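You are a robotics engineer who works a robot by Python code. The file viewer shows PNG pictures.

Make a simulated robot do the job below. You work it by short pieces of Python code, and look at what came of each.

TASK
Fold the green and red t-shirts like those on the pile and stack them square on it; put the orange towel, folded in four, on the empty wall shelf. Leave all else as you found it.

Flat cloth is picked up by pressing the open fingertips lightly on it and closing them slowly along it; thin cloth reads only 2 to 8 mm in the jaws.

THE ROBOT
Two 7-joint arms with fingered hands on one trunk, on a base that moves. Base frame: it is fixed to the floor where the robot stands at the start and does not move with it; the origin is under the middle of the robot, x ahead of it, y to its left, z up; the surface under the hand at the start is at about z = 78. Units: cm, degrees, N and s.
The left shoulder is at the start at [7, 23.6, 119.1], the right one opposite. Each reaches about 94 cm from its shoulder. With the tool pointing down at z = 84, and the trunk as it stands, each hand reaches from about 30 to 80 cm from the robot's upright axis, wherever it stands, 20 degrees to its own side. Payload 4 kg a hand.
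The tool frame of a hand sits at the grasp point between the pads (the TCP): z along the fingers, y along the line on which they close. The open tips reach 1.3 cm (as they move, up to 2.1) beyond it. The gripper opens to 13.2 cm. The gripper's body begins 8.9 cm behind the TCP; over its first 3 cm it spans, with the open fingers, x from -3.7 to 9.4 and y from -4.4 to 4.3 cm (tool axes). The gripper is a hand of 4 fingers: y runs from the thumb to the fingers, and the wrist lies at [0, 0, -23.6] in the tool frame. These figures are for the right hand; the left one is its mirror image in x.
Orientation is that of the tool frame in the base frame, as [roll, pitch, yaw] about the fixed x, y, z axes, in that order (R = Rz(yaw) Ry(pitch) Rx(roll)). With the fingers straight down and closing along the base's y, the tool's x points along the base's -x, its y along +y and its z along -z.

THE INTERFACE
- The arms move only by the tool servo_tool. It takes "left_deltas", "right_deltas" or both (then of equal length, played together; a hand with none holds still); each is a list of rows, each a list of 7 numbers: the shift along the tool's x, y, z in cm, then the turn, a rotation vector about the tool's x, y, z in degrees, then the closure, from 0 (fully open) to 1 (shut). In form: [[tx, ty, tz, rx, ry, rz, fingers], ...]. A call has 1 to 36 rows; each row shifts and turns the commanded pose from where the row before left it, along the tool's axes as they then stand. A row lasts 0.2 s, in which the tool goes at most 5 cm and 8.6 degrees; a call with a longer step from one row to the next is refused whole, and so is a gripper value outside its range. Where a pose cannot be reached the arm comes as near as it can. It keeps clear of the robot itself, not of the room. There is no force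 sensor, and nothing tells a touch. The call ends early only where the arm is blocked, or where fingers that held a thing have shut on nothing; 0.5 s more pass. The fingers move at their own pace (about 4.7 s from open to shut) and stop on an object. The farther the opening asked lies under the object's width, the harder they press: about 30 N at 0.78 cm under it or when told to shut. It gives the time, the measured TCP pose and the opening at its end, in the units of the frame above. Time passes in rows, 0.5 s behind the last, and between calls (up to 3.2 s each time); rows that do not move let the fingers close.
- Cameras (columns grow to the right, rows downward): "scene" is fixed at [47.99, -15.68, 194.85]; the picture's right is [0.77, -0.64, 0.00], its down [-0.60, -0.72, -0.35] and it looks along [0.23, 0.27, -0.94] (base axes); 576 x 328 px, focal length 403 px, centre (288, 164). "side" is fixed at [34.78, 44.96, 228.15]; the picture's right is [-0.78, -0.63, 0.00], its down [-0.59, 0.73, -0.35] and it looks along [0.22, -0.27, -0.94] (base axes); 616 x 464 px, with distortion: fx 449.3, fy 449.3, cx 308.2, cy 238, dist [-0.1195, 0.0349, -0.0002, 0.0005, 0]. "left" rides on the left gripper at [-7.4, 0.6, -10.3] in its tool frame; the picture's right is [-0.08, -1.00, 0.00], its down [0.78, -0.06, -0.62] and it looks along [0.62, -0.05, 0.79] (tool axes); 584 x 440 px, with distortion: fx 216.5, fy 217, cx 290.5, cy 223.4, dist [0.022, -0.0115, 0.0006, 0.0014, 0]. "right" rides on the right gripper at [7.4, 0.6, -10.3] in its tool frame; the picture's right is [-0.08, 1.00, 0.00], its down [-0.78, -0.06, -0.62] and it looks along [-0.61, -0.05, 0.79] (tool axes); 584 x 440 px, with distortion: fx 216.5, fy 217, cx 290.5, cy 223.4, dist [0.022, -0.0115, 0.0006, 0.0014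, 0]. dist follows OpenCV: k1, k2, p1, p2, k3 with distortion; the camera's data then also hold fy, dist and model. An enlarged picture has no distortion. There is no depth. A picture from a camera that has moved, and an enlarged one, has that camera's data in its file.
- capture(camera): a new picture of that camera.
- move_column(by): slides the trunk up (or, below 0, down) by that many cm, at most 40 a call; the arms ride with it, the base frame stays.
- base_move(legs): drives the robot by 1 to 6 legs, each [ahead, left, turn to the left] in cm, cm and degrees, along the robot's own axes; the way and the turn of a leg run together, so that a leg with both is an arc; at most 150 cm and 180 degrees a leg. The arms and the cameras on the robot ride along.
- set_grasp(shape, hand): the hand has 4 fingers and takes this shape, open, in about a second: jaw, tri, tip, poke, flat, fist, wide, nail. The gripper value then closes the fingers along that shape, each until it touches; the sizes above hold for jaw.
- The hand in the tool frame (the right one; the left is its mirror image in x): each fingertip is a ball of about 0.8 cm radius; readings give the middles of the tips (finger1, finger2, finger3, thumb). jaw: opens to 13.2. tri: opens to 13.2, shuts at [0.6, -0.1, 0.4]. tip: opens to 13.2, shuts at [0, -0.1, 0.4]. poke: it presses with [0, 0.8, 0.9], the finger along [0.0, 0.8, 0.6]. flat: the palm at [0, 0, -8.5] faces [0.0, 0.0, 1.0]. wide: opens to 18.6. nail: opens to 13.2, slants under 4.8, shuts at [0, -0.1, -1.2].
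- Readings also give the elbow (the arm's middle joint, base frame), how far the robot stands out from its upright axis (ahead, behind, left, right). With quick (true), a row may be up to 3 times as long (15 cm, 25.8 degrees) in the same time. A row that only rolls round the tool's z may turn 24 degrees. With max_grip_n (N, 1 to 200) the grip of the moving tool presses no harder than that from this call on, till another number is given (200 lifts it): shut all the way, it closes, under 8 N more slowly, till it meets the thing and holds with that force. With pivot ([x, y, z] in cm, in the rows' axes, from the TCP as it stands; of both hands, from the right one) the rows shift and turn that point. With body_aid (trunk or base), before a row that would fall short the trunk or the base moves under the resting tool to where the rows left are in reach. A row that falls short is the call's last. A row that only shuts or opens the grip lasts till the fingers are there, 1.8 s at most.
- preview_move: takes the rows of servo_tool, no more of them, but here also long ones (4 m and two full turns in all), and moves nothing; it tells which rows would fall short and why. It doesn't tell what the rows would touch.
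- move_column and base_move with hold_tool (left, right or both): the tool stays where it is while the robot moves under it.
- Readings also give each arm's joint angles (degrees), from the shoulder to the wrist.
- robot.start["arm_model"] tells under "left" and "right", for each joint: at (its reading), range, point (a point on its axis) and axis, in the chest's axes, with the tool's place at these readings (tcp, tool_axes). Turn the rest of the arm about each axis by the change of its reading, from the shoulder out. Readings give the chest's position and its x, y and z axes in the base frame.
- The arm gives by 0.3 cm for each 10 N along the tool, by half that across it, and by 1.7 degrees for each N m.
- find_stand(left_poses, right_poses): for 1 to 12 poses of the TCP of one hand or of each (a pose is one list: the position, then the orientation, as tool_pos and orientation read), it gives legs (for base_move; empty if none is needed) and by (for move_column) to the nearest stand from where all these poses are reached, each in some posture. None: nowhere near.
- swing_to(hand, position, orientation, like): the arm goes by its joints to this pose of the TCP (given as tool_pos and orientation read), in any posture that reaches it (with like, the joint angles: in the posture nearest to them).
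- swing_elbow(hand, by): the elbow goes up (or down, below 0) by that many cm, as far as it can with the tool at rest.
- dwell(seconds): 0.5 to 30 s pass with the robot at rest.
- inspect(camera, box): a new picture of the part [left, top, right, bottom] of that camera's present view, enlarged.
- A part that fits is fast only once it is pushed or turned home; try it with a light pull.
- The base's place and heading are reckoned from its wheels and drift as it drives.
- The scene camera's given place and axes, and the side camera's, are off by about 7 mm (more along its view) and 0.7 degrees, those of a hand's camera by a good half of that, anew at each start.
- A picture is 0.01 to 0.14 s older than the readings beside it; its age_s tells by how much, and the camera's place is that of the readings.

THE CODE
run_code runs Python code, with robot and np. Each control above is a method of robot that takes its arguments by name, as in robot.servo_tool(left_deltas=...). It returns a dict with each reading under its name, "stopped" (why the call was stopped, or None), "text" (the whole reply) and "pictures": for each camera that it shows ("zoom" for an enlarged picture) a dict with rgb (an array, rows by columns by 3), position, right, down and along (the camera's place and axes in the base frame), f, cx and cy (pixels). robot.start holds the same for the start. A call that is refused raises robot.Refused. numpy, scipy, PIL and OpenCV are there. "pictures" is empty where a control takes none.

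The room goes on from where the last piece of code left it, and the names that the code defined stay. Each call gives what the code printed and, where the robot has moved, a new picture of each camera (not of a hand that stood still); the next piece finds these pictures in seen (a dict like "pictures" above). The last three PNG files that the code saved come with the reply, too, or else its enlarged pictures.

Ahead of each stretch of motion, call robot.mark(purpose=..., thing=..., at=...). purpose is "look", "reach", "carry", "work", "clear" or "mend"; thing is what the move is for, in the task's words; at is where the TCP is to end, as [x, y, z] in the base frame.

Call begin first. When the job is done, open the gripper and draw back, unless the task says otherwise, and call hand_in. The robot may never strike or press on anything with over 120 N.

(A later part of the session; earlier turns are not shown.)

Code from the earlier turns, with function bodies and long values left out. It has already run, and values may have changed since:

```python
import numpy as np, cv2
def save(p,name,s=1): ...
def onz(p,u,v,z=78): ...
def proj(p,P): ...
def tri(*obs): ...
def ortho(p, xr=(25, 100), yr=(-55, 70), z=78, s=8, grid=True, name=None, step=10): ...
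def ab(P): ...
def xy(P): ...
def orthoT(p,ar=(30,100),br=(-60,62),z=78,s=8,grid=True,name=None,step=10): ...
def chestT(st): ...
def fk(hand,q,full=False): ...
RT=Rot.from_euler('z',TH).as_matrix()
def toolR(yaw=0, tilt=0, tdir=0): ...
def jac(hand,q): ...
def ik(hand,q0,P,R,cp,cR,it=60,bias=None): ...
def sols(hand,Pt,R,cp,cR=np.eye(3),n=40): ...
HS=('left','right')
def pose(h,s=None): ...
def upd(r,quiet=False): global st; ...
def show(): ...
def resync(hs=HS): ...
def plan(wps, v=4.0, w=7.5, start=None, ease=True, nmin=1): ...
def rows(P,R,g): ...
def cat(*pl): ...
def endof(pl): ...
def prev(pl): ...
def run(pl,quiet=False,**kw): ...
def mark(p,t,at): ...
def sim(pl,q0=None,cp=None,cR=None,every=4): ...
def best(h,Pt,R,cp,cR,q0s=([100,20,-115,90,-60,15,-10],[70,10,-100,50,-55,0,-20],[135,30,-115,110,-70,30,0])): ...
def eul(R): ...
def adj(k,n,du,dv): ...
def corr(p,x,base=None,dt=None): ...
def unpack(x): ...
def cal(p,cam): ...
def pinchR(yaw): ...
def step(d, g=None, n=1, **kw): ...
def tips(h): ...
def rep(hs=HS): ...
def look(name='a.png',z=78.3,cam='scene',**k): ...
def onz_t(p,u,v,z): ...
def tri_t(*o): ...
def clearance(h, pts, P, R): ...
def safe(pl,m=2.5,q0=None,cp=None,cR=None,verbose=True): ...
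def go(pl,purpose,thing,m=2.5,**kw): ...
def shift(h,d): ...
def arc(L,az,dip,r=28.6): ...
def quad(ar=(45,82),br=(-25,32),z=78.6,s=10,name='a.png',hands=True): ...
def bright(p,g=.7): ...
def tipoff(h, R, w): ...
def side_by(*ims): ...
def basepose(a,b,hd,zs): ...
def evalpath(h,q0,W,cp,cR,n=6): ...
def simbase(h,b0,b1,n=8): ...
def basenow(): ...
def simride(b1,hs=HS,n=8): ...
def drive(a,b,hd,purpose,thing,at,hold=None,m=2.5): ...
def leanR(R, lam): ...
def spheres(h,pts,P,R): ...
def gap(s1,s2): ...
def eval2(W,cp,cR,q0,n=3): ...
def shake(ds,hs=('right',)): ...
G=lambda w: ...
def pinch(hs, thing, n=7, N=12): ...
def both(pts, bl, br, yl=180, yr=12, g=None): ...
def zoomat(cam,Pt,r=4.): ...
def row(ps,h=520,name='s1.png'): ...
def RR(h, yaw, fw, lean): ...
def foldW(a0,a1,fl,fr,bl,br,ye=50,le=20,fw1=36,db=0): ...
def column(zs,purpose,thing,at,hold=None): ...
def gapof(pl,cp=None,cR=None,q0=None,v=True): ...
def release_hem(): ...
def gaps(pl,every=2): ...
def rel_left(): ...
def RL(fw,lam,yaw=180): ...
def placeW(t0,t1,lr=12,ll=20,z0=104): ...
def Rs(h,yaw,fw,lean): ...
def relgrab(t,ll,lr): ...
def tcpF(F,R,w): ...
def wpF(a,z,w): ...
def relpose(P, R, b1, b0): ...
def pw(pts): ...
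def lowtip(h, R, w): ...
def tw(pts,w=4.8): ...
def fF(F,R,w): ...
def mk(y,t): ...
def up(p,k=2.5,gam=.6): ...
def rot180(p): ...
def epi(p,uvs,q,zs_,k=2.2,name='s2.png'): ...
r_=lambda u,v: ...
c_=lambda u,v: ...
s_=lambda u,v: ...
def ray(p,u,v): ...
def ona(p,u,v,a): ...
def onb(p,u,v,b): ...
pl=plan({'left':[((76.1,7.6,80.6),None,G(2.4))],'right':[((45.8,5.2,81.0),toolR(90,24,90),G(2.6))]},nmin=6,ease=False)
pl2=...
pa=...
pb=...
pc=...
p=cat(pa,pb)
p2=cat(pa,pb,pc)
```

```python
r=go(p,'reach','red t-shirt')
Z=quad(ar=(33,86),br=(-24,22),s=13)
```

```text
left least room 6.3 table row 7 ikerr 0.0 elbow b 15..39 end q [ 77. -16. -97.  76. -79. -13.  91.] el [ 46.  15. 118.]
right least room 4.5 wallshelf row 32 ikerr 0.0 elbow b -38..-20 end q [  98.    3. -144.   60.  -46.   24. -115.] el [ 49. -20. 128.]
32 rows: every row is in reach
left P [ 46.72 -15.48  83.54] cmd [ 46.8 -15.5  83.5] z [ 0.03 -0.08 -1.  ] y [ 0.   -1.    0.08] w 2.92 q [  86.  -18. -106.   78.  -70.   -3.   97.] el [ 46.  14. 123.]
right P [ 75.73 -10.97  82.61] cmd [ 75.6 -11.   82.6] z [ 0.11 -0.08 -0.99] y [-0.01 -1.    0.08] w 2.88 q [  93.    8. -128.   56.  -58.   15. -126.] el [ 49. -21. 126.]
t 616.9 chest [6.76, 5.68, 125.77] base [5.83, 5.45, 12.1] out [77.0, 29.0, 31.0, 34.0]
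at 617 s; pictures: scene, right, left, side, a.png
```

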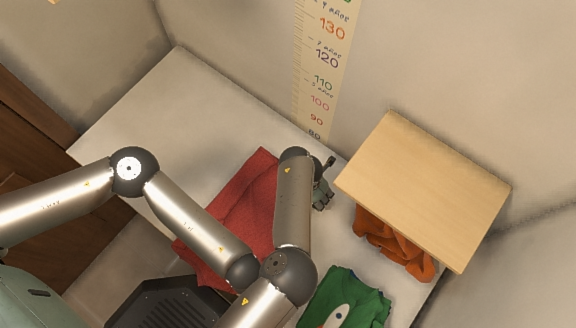

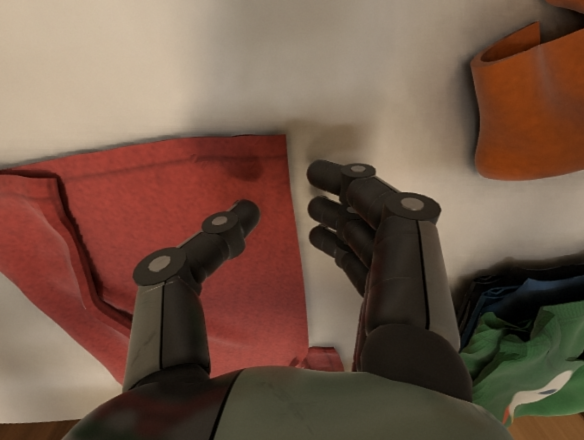

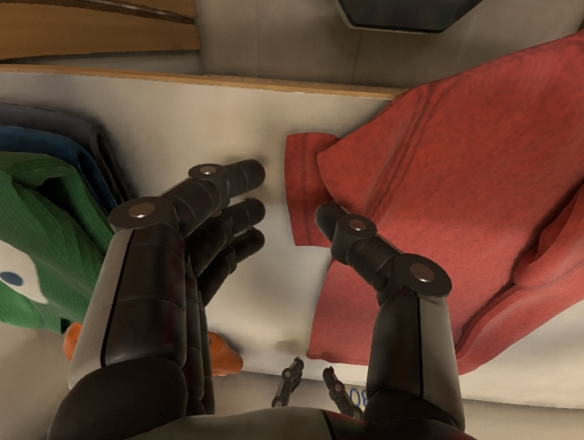

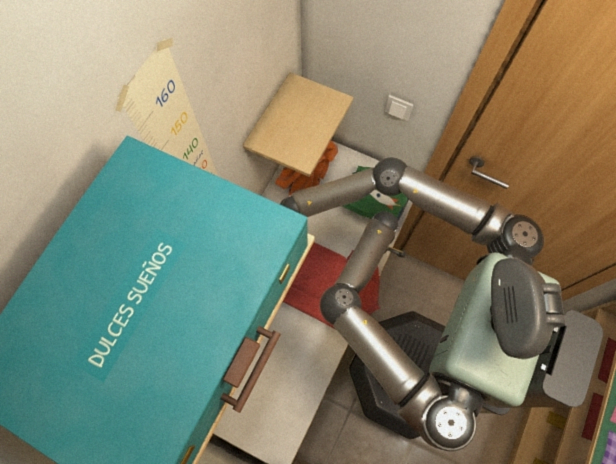

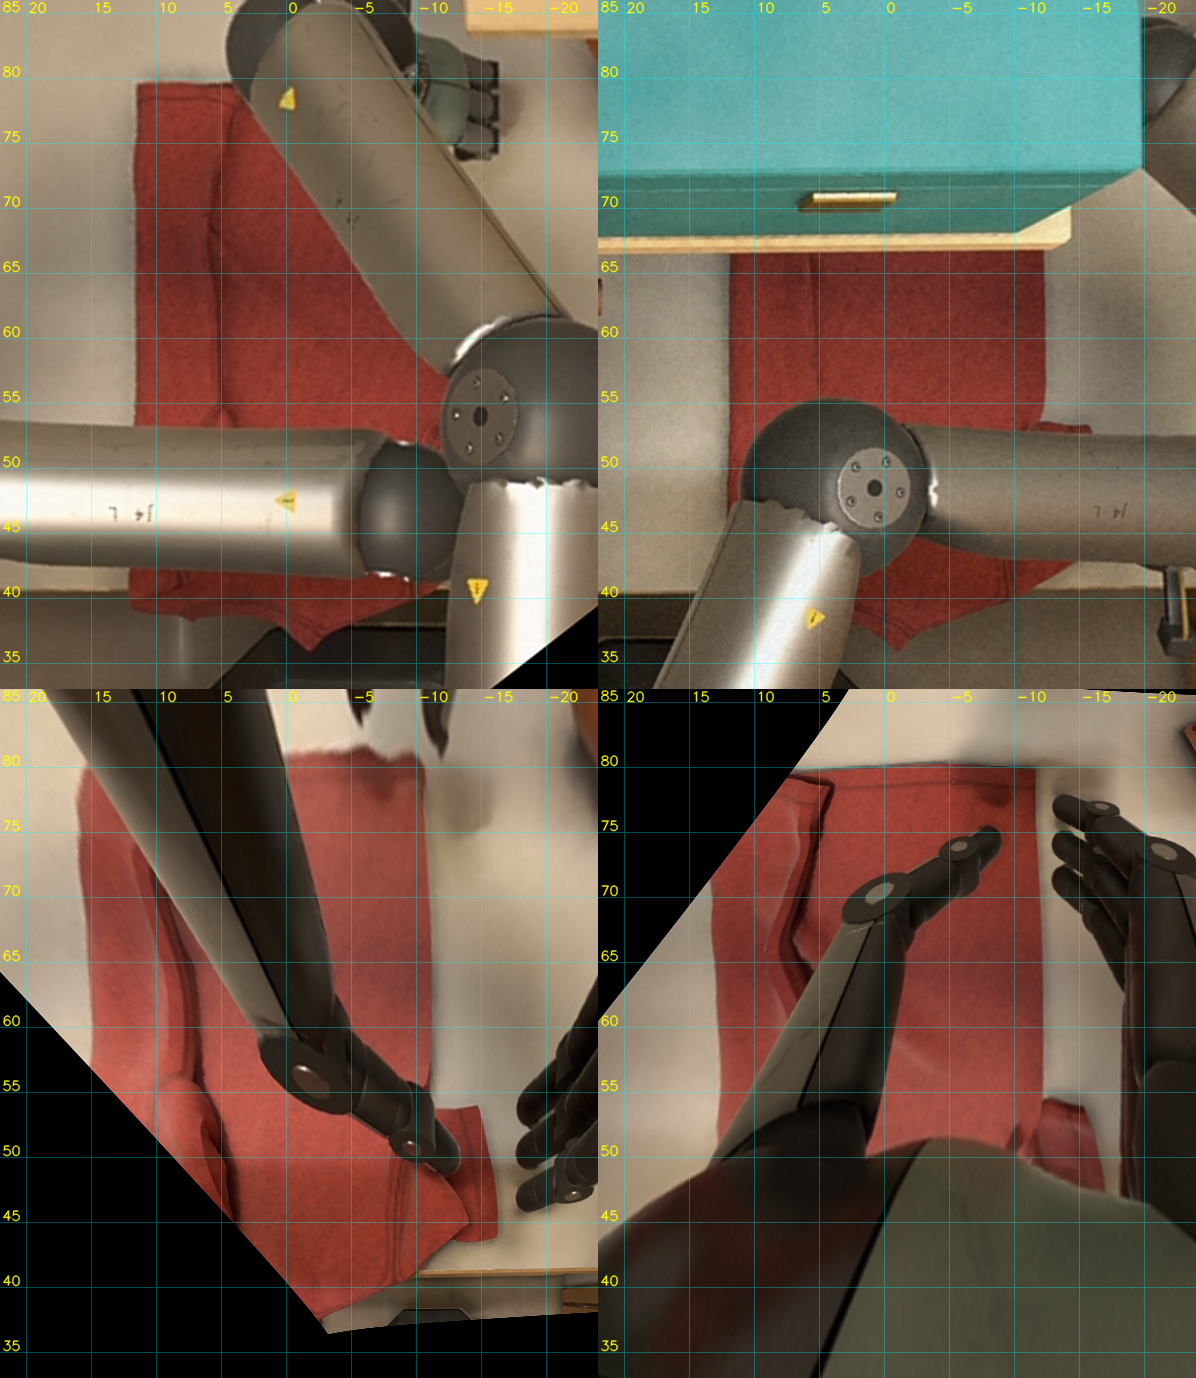

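```python
pl=plan({'left':[((48.2,-15.1,81.3),pinchR(270),G(3)),((48.3,-15.1,79.38),None,None)],'right':[((76,-11.4,81),toolR(270,5,-40),G(2.9)),((76,-11.4,79.42),toolR(270,4,-40),None)]},v=1.4)
gapof(pl);r=go(pl,'reach','red t-shirt',quiet=True);rep()
if r is not None:
    pinch({'left':[0,1.25,0],'right':[0,1.2,0]},'red t-shirt',n=7,N=12)
    z1=[zoomat('left',pose('left')[0],7),zoomat('right',pose('right')[0],7)]
    pl=plan({'left':[((48.5,-13,83.5),toolR(270,10,270),1.),((49.2,-8,87.5),toolR(270,18,270),1.),((49.6,-4,88.3),toolR(270,20,270),1.)],
             'right':[((76,-9.6,81.4),toolR(270,6,-25),1.),((76,-7.2,82.9),toolR(270,8,-20),1.),((76,-5.6,83.2),toolR(270,9,-15),1.)]},v=1.4)
    if gapof(pl)>1: r=go(pl,'work','red t-shirt')
    Z=quad(ar=(33,86),br=(-24,22),s=13,hands=False);row(z1+[robot.capture(camera='left')['pictures']['left']],h=480)
```

```text
gap between arms 1.4 row 3
left least room 4.9 table row 5 ikerr 0.0 elbow b 12..14 end q [  82.  -21. -111.   68.  -68.   -0.   90.] el [ 45.  12. 120.]
right least room 2.9 wallshelf row 3 ikerr 0.0 elbow b -21..-19 end q [  88.    4. -132.   43.  -57.   23. -131.] el [ 49. -19. 122.]
5 rows: every row is in reach
left [ 48.24 -14.98  79.65] cmd [ 48.3  -15.1   79.38] ori [178.0, 0.0, 11.9] w 2.94 tipz [0.52 0.52 0.53 0.29] chest 125.84
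right [ 76.16 -11.3   79.74] cmd [ 76.   -11.4   79.42] ori [177.7, -3.2, 12.0] w 2.92 tipz [0.54 0.56 0.52 0.25] chest 125.84
left [ 48.22 -13.78  79.49] cmd [ 48.3  -13.85  79.38] ori [177.9, 0.0, 11.8] w 0.12 tipz [0.27 0.67 0.23 0.07] chest 125.81
right [ 76.24 -10.11  79.71] cmd [ 76.   -10.2   79.42] ori [177.6, -3.2, 12.0] w 0.0 tipz [0.29 0.69 0.37 0.4 ] chest 125.81
gap between arms 1.0 row 1
at 621 s; pictures: scene, right, left, side, a.png, s1.png
```

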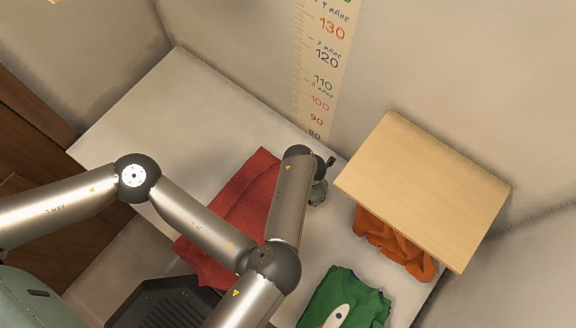

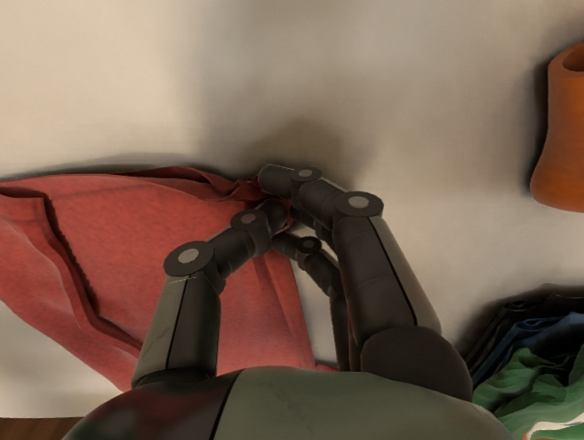

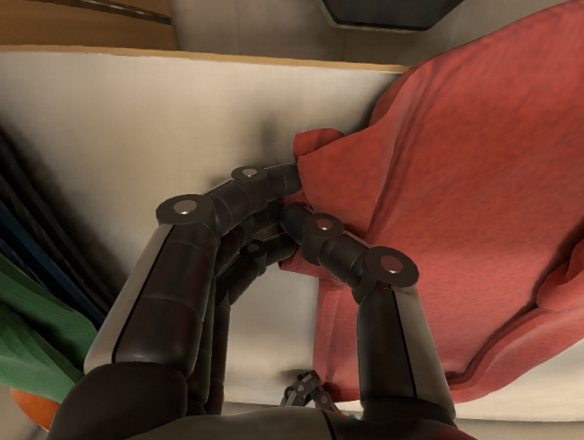

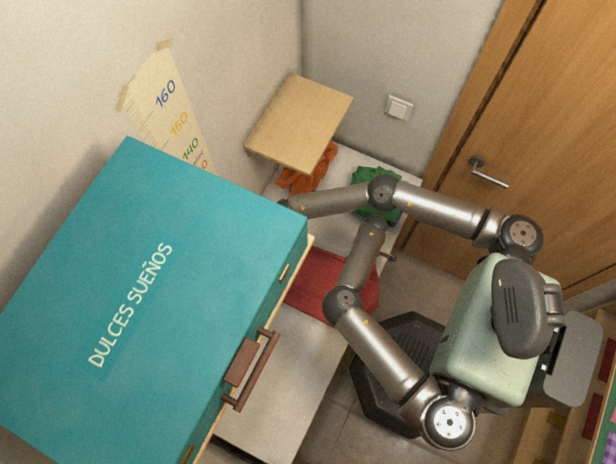

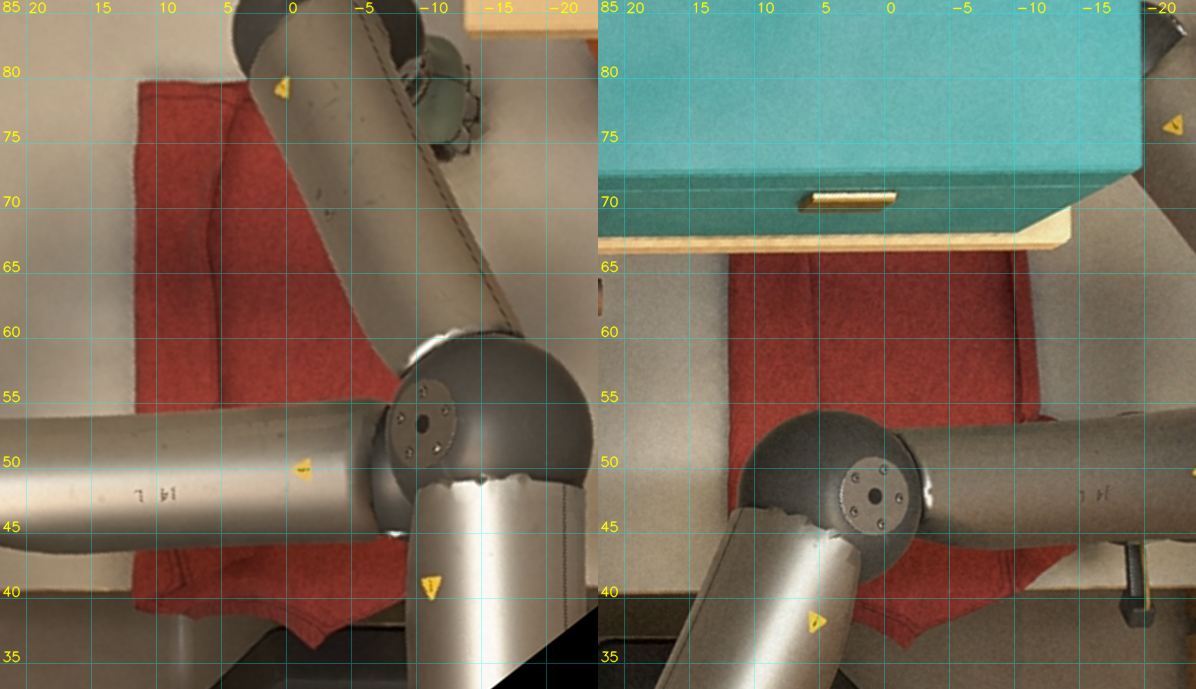

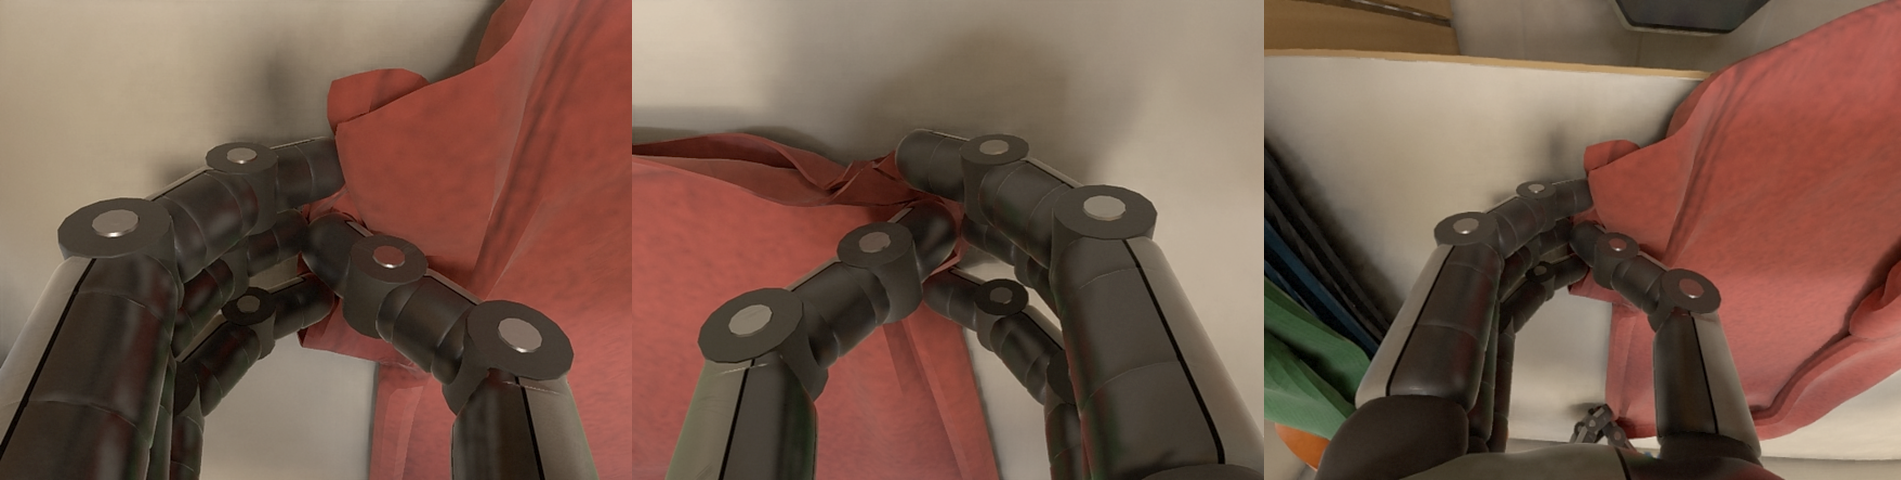

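```python
pl=plan({'left':[((48.4,-13.2,81.3),toolR(270,12,270),1.),((48.7,-11,84.8),toolR(270,19,270),1.),((49.2,-7.5,87.5),toolR(270,21,270),1.),((49.6,-4,88.3),toolR(270,22,270),1.)],
         'right':[((76,-9.9,80.9),toolR(270,7,-20),1.),((76,-9,82),toolR(270,9,-10),1.),((76,-7.2,82.9),toolR(270,10,-5),1.),((76,-5.6,83.2),toolR(270,10,-5),1.)]},v=1.4)
gaps(pl,1)
if gapof(pl)>1: r=go(pl,'work','red t-shirt')
Z=quad(ar=(33,86),br=(-24,22),s=13,hands=False);row([robot.capture(camera=h)['pictures'][h] for h in HS],h=600)
```

```text
1 2.1 [ 49. -11. 111.   5.] [ 54. -17. 120.   5.] [ 47.  16. 120.] [ 49. -19. 122.] [  82.  -15. -109.   76.  -66.   -3.   91.]
2 4.5 [ 49.  -7. 112.   5.] [ 58. -16. 119.   5.] [ 48.  20. 120.] [ 49. -21. 123.] [  83.   -8. -107.   84.  -61.   -6.   91.]
3 5.6 [ 49.  -5. 113.   5.] [ 58. -16. 119.   5.] [ 48.  22. 121.] [ 49. -22. 124.] [  83.   -5. -106.   88.  -60.   -7.   91.]
4 6.9 [ 50.  -3. 114.   5.] [ 62. -13. 117.   5.] [ 49.  24. 121.] [ 49. -22. 124.] [  84.   -1. -105.   92.  -59.   -7.   91.]
5 7.8 [ 50.  -1. 114.   5.] [ 62. -13. 117.   5.] [ 49.  26. 121.] [ 49. -22. 124.] [  84.    2. -104.   95.  -58.   -8.   90.]
6 8.5 [ 50.   0. 115.   5.] [ 62. -13. 118.   5.] [ 49.  27. 122.] [ 49. -22. 124.] [  85.    5. -103.   98.  -57.   -8.   90.]
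7 9.1 [ 50.   1. 114.   5.] [ 62. -13. 118.   5.] [ 49.  29. 122.] [ 49. -22. 125.] [  85.    7. -103.  100.  -57.   -8.   90.]
8 9.7 [ 50.   2. 114.   5.] [ 62. -13. 118.   5.] [ 49.  30. 123.] [ 49. -22. 125.] [  86.    9. -102.  102.  -57.   -7.   90.]
9 10.3 [ 50.   3. 114.   5.] [ 61. -12. 118.   5.] [ 49.  32. 123.] [ 49. -22. 125.] [  86.   12. -102.  104.  -57.   -7.   90.]
10 10.8 [ 50.   4. 113.   5.] [ 61. -12. 118.   5.] [ 49.  33. 123.] [ 49. -21. 125.] [  87.   14. -102.  106.  -57.   -7.   89.]
11 11.3 [ 50.   5. 113.   5.] [ 65.  -8. 116.   5.] [ 48.  35. 123.] [ 49. -21. 125.] [  87.   16. -102.  108.  -57.   -7.   88.]
12 11.5 [ 50.   6. 113.   5.] [ 65.  -8. 116.   5.] [ 48.  35. 123.] [ 49. -21. 125.] [  87.   18. -102.  109.  -56.   -7.   88.]
gap between arms 2.1 row 1
left least room 5.5 table row 1 ikerr 0.0 elbow b 16..35 end q [  87.   18. -102.  109.  -56.   -7.   88.] el [ 48.  35. 123.]
right least room 3.4 wallshelf row 2 ikerr 0.0 elbow b -22..-19 end q [  91.    7. -122.   56.  -58.    9. -125.] el [ 49. -21. 125.]
12 rows: every row is in reach
STOPPED: stopped in row 9 (left hand): the held thing left the tool; the commanded pose is now the measured one
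time: 623.0
left_tool_pos: [49.65, 2.16, 87.21]
left_orientation: [159.2, -0.1, 11.9]
left_grip_width: 0.0
left_shape: jaw
left_fingertips: [[-2.33, 0.31, 0.49], [-0.02, 0.92, 0.59], [2.29, 0.36, 0.43], [0.03, -0.63, 0.2]]
left_joint angles: [86.1, 9.1, -102.3, 103.2, -57.4, -7.9, 90.9]
left_elbow: [41.51, 39.89, 122.81]
right_tool_pos: [76.01, 8.38, 82.86]
right_orientation: [179.1, -9.6, 11.9]
right_grip_width: 0.0
right_shape: jaw
right_fingertips: [[2.3, -0.41, 0.29], [0.04, 1.07, 0.77], [-2.27, -0.56, 0.19], [-0.03, -0.68, 0.37]]
right_joint angles: [90.8, 10.0, -119.9, 58.3, -59.1, 7.4, 
left P [49.03 -8.12 87.21] cmd [49.03 -8.12 87.21] z [ 0.   -0.36 -0.93] y [-0.   -0.93  0.36] w 0.0 q [  86.    9. -102.  103.  -57.   -8.   91.] el [ 49.  30. 123.]
right P [76.1  -7.47 82.86] cmd [76.1  -7.47 82.86] z [ 0.17 -0.02 -0.99] y [-0.   -1.    0.02] w 0.0 q [  91.   10. -120.   58.  -59.    7. -127.] el [ 49. -22. 125.]
t 623.0 chest [6.72, 5.87, 125.82] base [5.83, 5.45, 12.1] out [76.0, 29.0, 32.0, 35.0]
at 623 s; pictures: scene, right, left, side, a.png, s1.png
```

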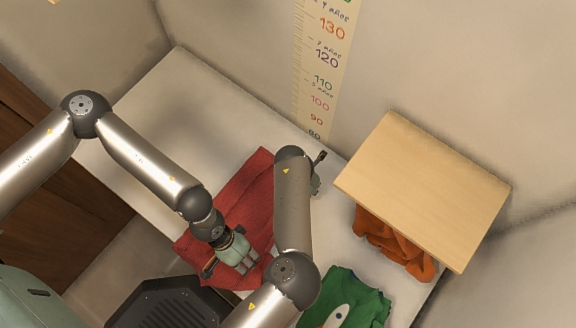

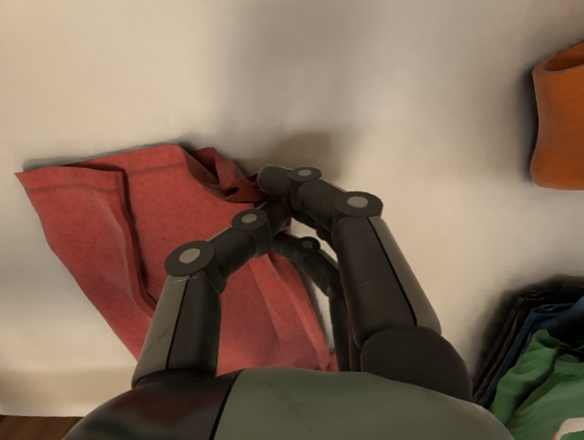

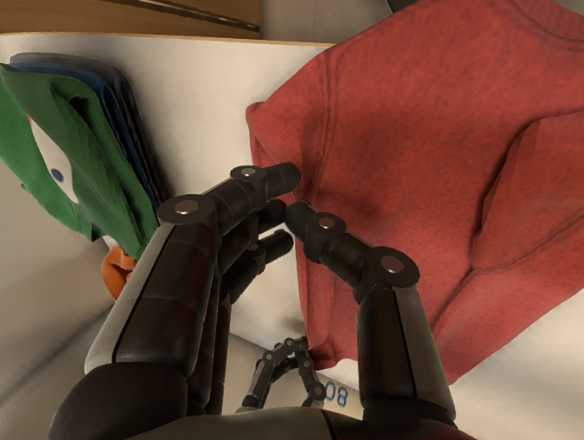

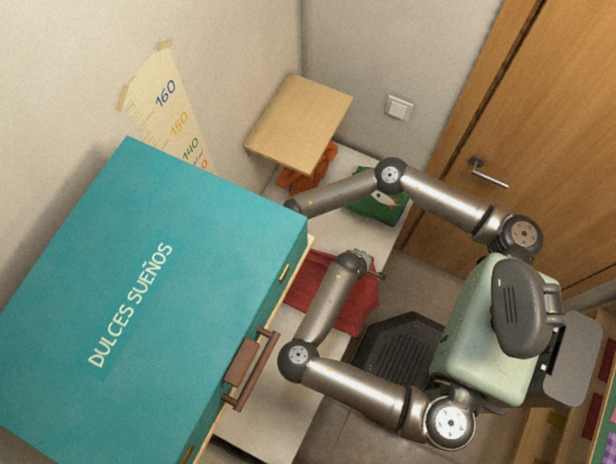

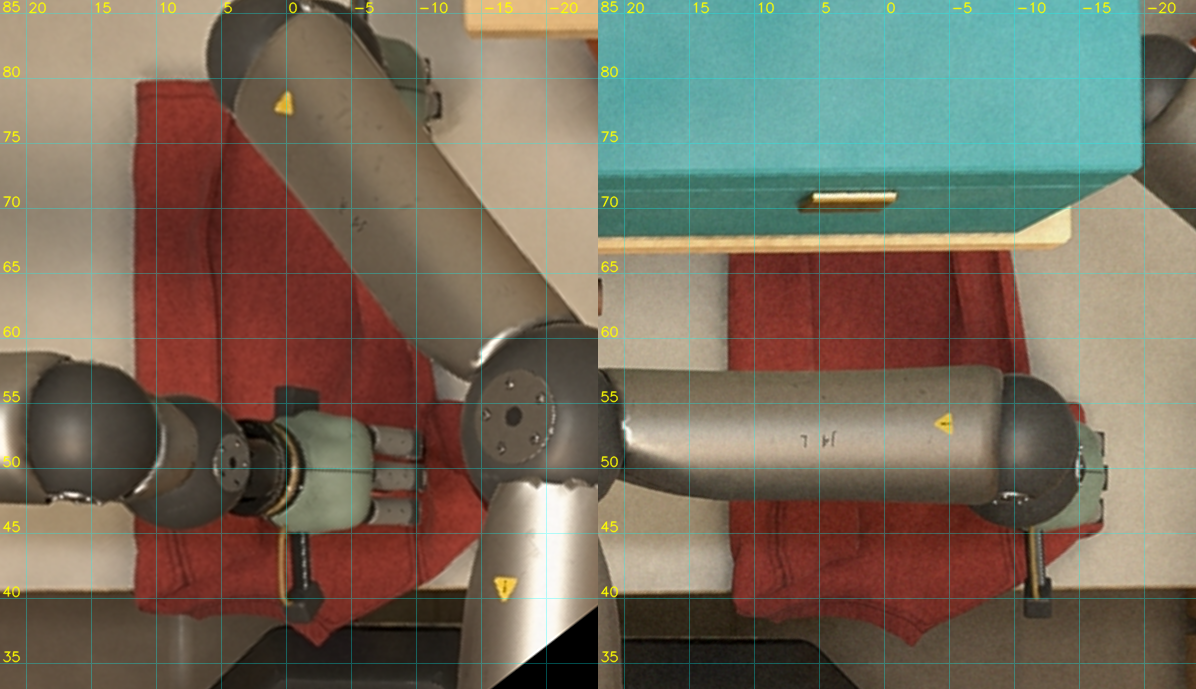

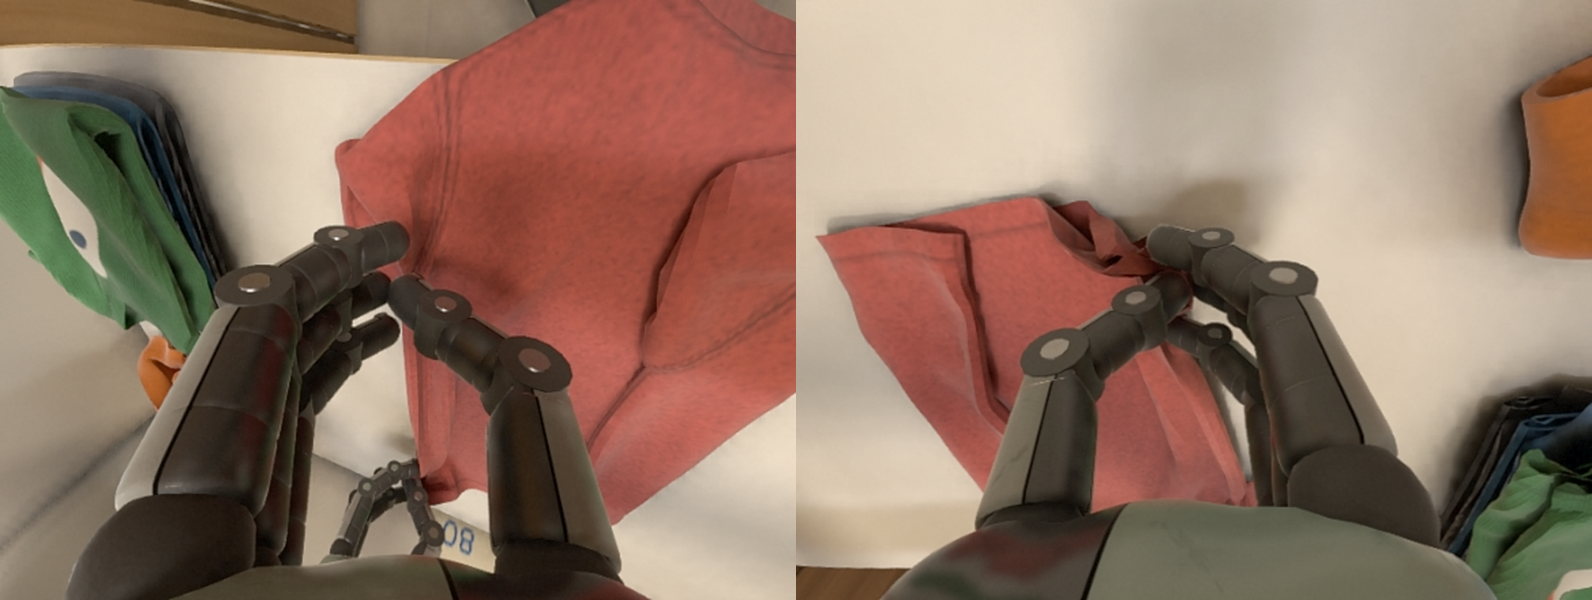

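```python
zl=zoomat('left',(47,-12.5,80),6);zr=zoomat('right',(77,-5,80.5),6)
row([zl,zr],h=640);row([zoomat('side',(48,-13,80),8),zoomat('scene',(48,-13,80),8),zoomat('left',(75,-7,80.5),6)],h=460,name='s2.png')
```

```text
at 623 s; pictures: s1.png
```

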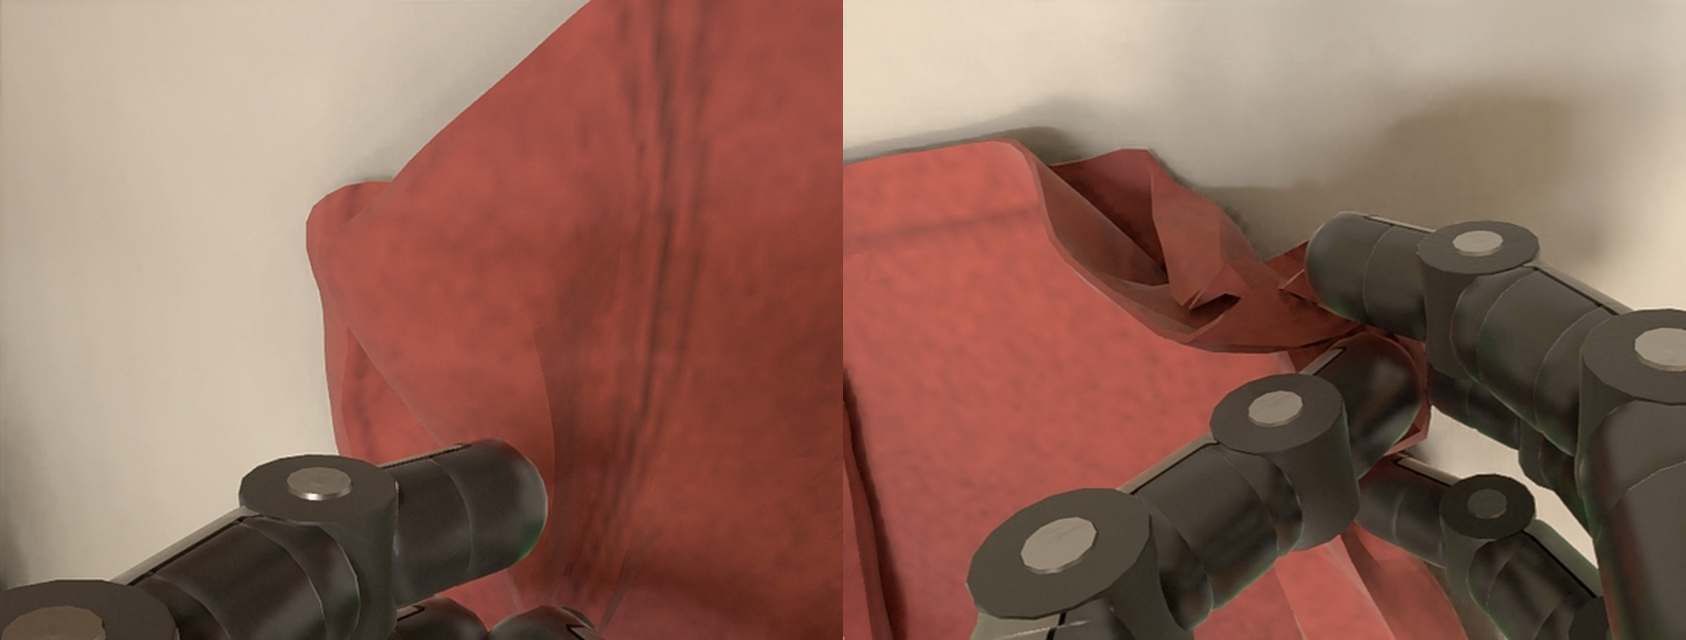

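```python
o=np.hstack([orthoT(zl,(40,56),(-20,-4),z=z_,s=40,step=2) for z_ in (78.8,80.3)]);save(np.clip(255*(o/255.)**.65,0,255).astype(np.uint8),'a.png')
row([zoomat('side',(48,-13,80),8),zoomat('left',(75,-7,80.5),6)],h=600,name='s2.png')
```

```text
at 623 s; pictures: a.png, s2.png
```

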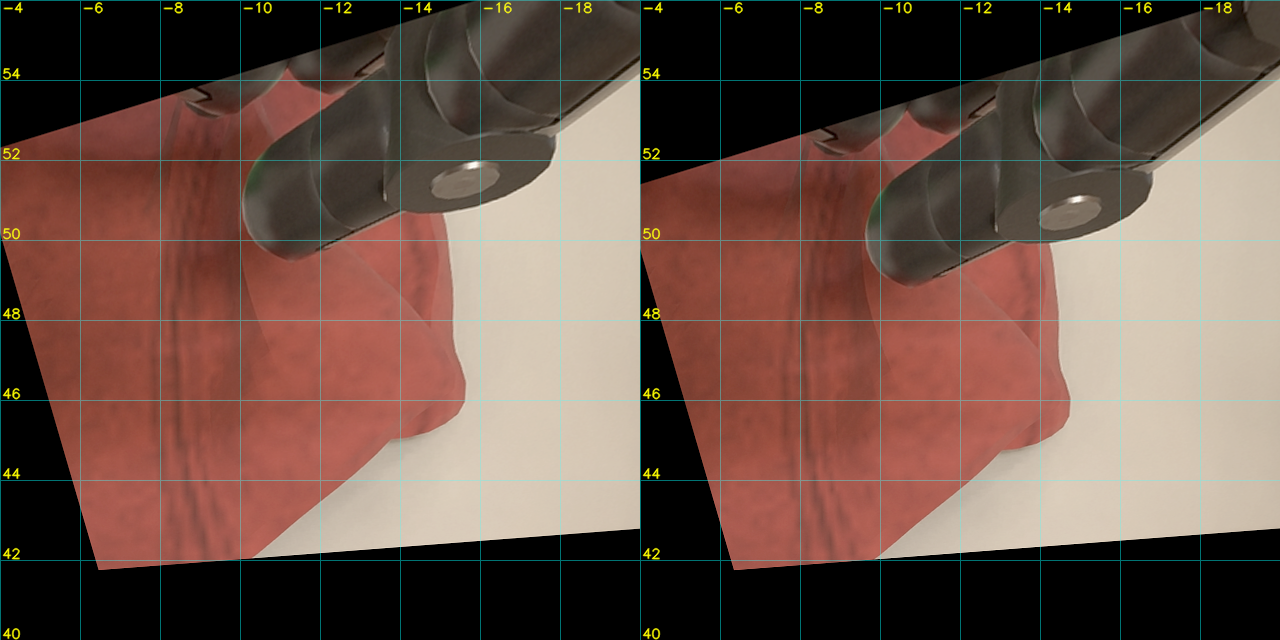

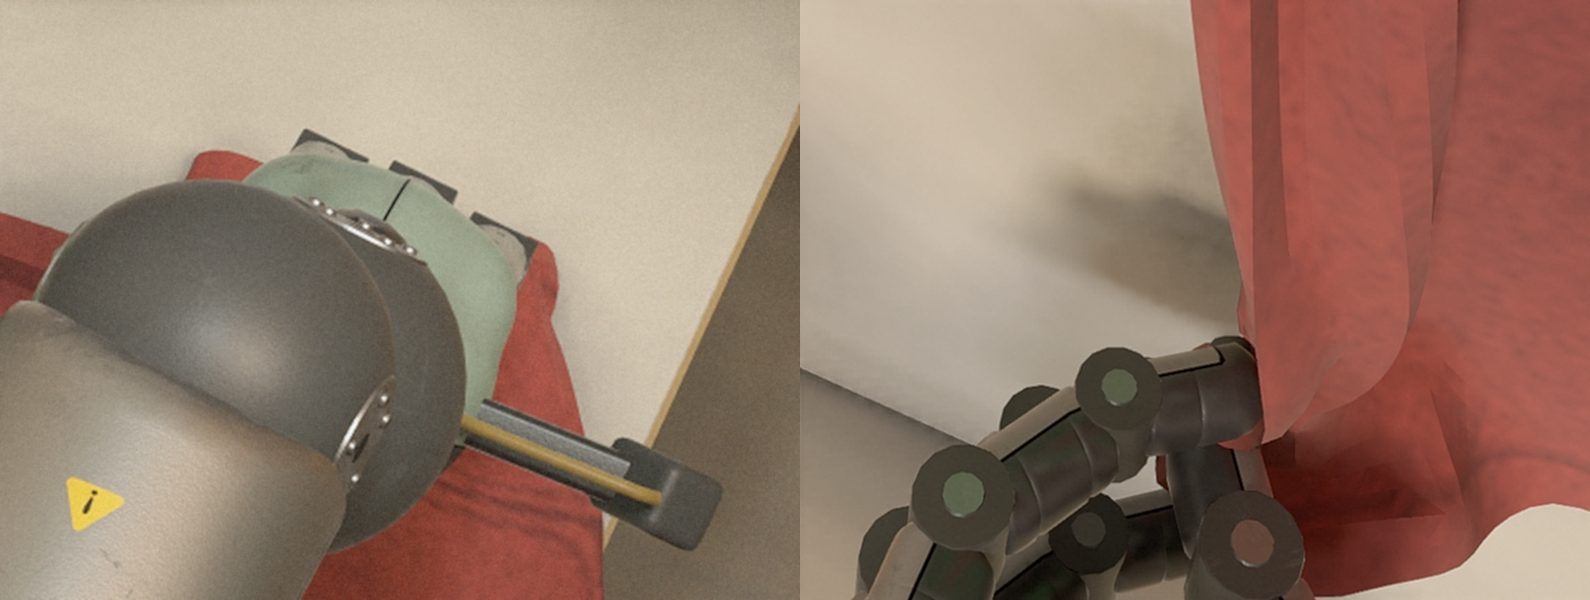

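```python
pl=plan({'left':[((48,-13,84.5),toolR(270,8,270),G(3.4)),((47.6,-14.8,82.3),toolR(270,3,270),G(3.8)),((47.6,-14.8,79.55),toolR(270,1,270),None)],'right':[(None,None,None)]*3},v=2)
gapof(pl);r=go({'left':pl['left']},'mend','red t-shirt',quiet=True);rep()
if r is not None:
    z0=zoomat('left',pose('left')[0],7)
    pinch({'left':[0,1.3,0]},'red t-shirt',n=8,N=16)
    z1=zoomat('left',pose('left')[0],7)
    pl=plan({'left':[((47.6,-12.6,81.6),toolR(270,9,270),1.),((47.7,-10.3,84.3),toolR(270,14,270),1.)]},v=1.2)
    r=go(pl,'work','red t-shirt',quiet=True);rep()
    row([z0,z1,zoomat('left',pose('left')[0],9)],h=480)
```

```text
gap between arms 2.4 row 5
left least room 5.0 table row 7 ikerr 0.0 elbow b 12..28 end q [  83.  -22. -112.   69.  -69.    0.   92.] el [ 45.  12. 121.]
7 rows: every row is in reach
left [ 47.61 -14.93  79.73] cmd [ 47.6  -14.8   79.55] ori [179.5, -0.1, 11.8] w 3.7 tipz [0.45 0.51 0.47 0.3 ] chest 125.83
right [76.07 -7.62 82.92] cmd [76.1  -7.47 82.86] ori [179.1, -9.6, 11.9] w 0.0 tipz [0.29 0.77 0.19 0.37] chest 125.83
left [ 47.63 -13.61  79.7 ] cmd [ 47.6  -13.5   79.55] ori [179.4, -0.1, 11.9] w 0.0 tipz [0.05 0.73 0.2  0.29] chest 125.81
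left least room 5.6 table row 1 ikerr 0.0 elbow b 15..25 end q [  85.   -0. -104.   95.  -62.   -8.   93.] el [ 49.  25. 122.]
6 rows: every row is in reach
left [ 47.7  -10.44  84.29] cmd [ 47.7 -10.3  84.3] ori [165.9, 0.0, 11.8] w 0.0 tipz [0.43 0.65 0.4  0.06] chest 125.89
right [76.11 -7.61 82.9 ] cmd [76.1  -7.47 82.86] ori [179.1, -9.6, 11.9] w 0.0 tipz [0.29 0.77 0.19 0.37] chest 125.89
at 630 s; pictures: scene, left, side, s1.png
```

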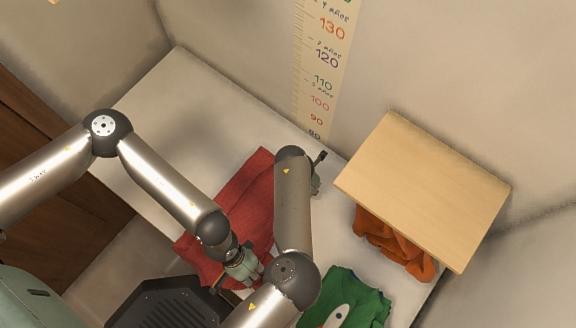

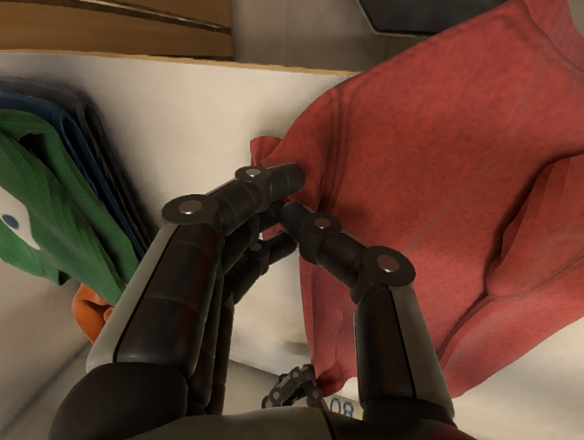

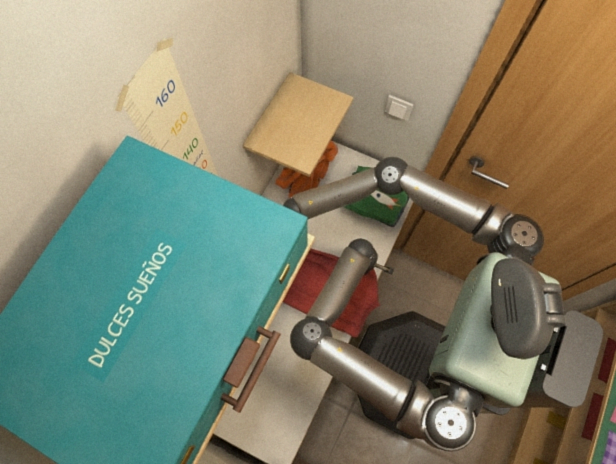

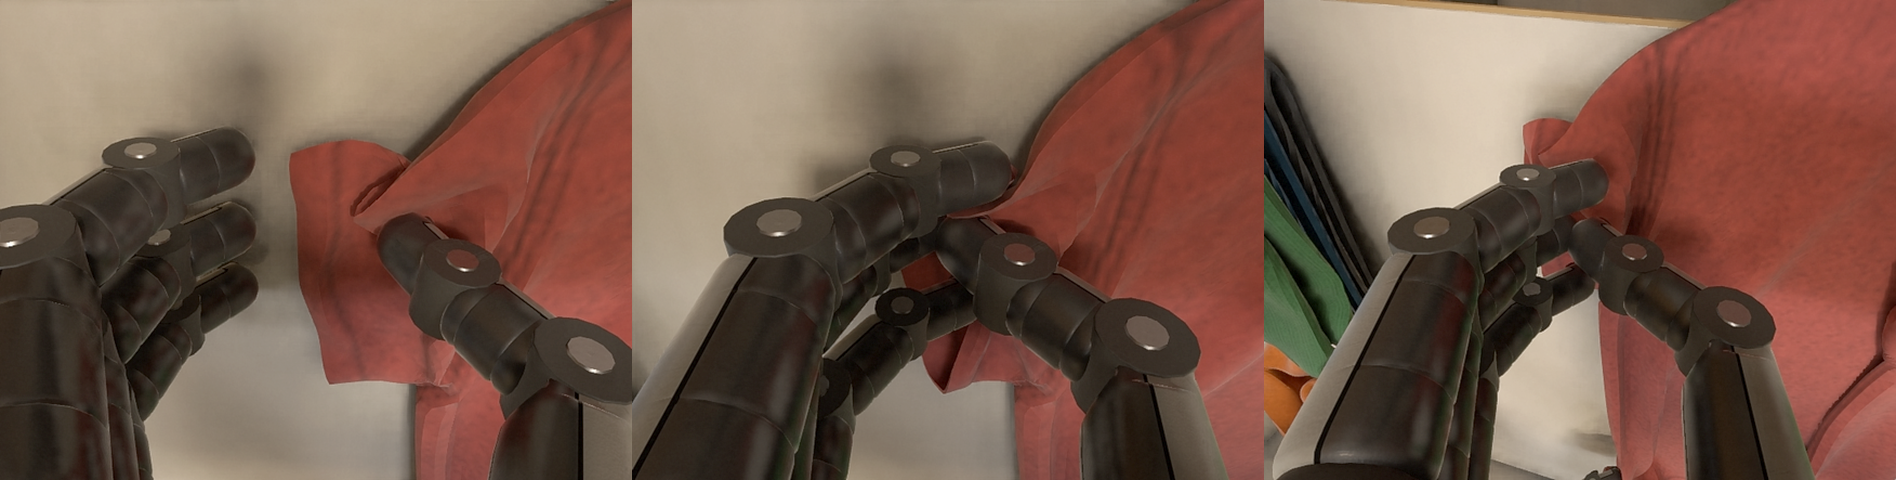

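```python
zl=zoomat('left',(47,-12.5,80),6);zs=zoomat('side',(48,-13,80),8);zr=zoomat('right',(50,-13,80),7)
row([zl,zs],h=600);save(up(zr,1.8),'s2.png')
```

```text
at 630 s; pictures: s1.png, s2.png
```

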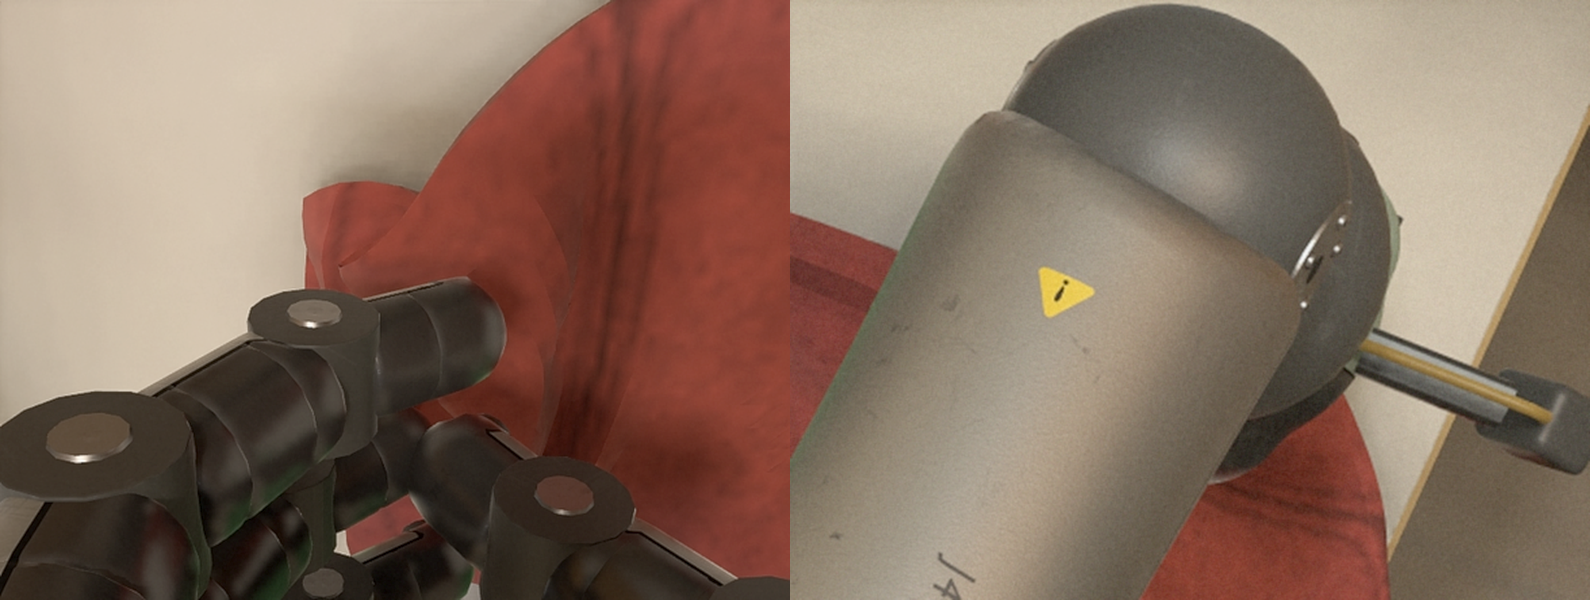

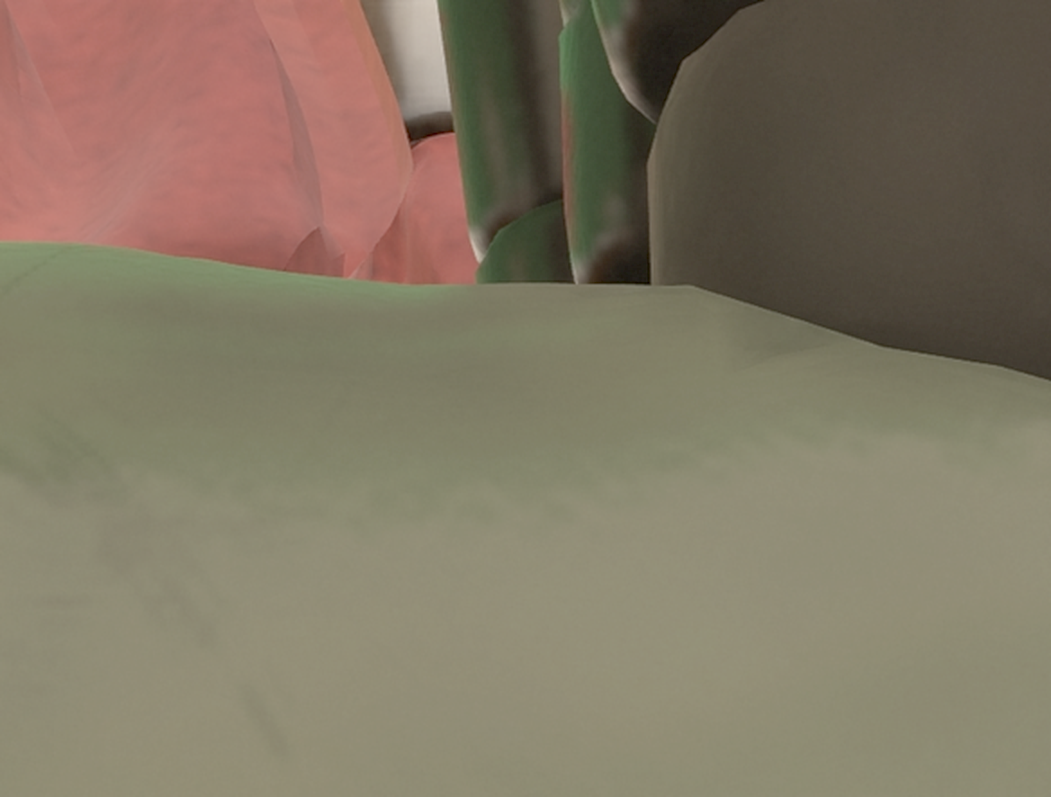

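```python
o=orthoT(zl,(40,56),(-20,-4),z=78.8,s=40,step=2);save(np.clip(255*(o/255.)**.65,0,255).astype(np.uint8),'a.png')
for tl,td in ((2,270),(8,270),(12,290),(14,320)):
    Rx=toolR(270,tl,td);M=RT.T@Rx;w=3.0
    th=M@np.array([0,-(w/2+1.0),.4])+[0,0,-.8]
    pts=[(49,-13.7,81.5),(49,-13.7,78.2),(50.3,-15.6,78.2),(51.6,-17.2,78.2)]
    pl=plan({'left':[(np.array(x)-th,Rx,G(w)) for x in pts],'right':[(None,None,None)]*4},v=1.3)
    print(tl,td,pl['left'][0][-1].round(1));gapof(pl);prev(pl)
```

```text
2 270 [ 51.6 -19.7  79.5]
gap between arms 0.8 row 5
12 rows: left hand would fall short: row 9, 10, 11, 12 (row 9: the arm would meet the robot's body; short by 0.6 cm and 0.0 degrees; no clear posture reaches the last pose from here; it does with the base 0.0 cm ahead and -10.0 to the left; it does with the tool turned by [-8.0, -13.0, 0.0] degrees about the base axes; with body_aid the robot looks for a place from which the rows are in reach)
8 270 [ 51.6 -19.6  79.7]
gap between arms 1.1 row 12
12 rows: left hand would fall short: row 12 (row 12: the arm would meet the robot's body; short by 0.4 cm and 0.0 degrees; no clear posture reaches the last pose from here; it does with the base 10.0 cm ahead and 0.0 to the left; it does with the tool turned by [3.0, -15.0, 2.0] degrees about the base axes; with body_aid the robot looks for a place from which the rows are in reach)
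12 290 [ 51.6 -19.6  79.9]
gap between arms 3.0 row 12
12 rows: every row is in reach
14 320 [ 51.5 -19.6  79.8]
gap between arms 4.5 row 4
12 rows: every row is in reach
at 630 s; pictures: scene, side, a.png
```

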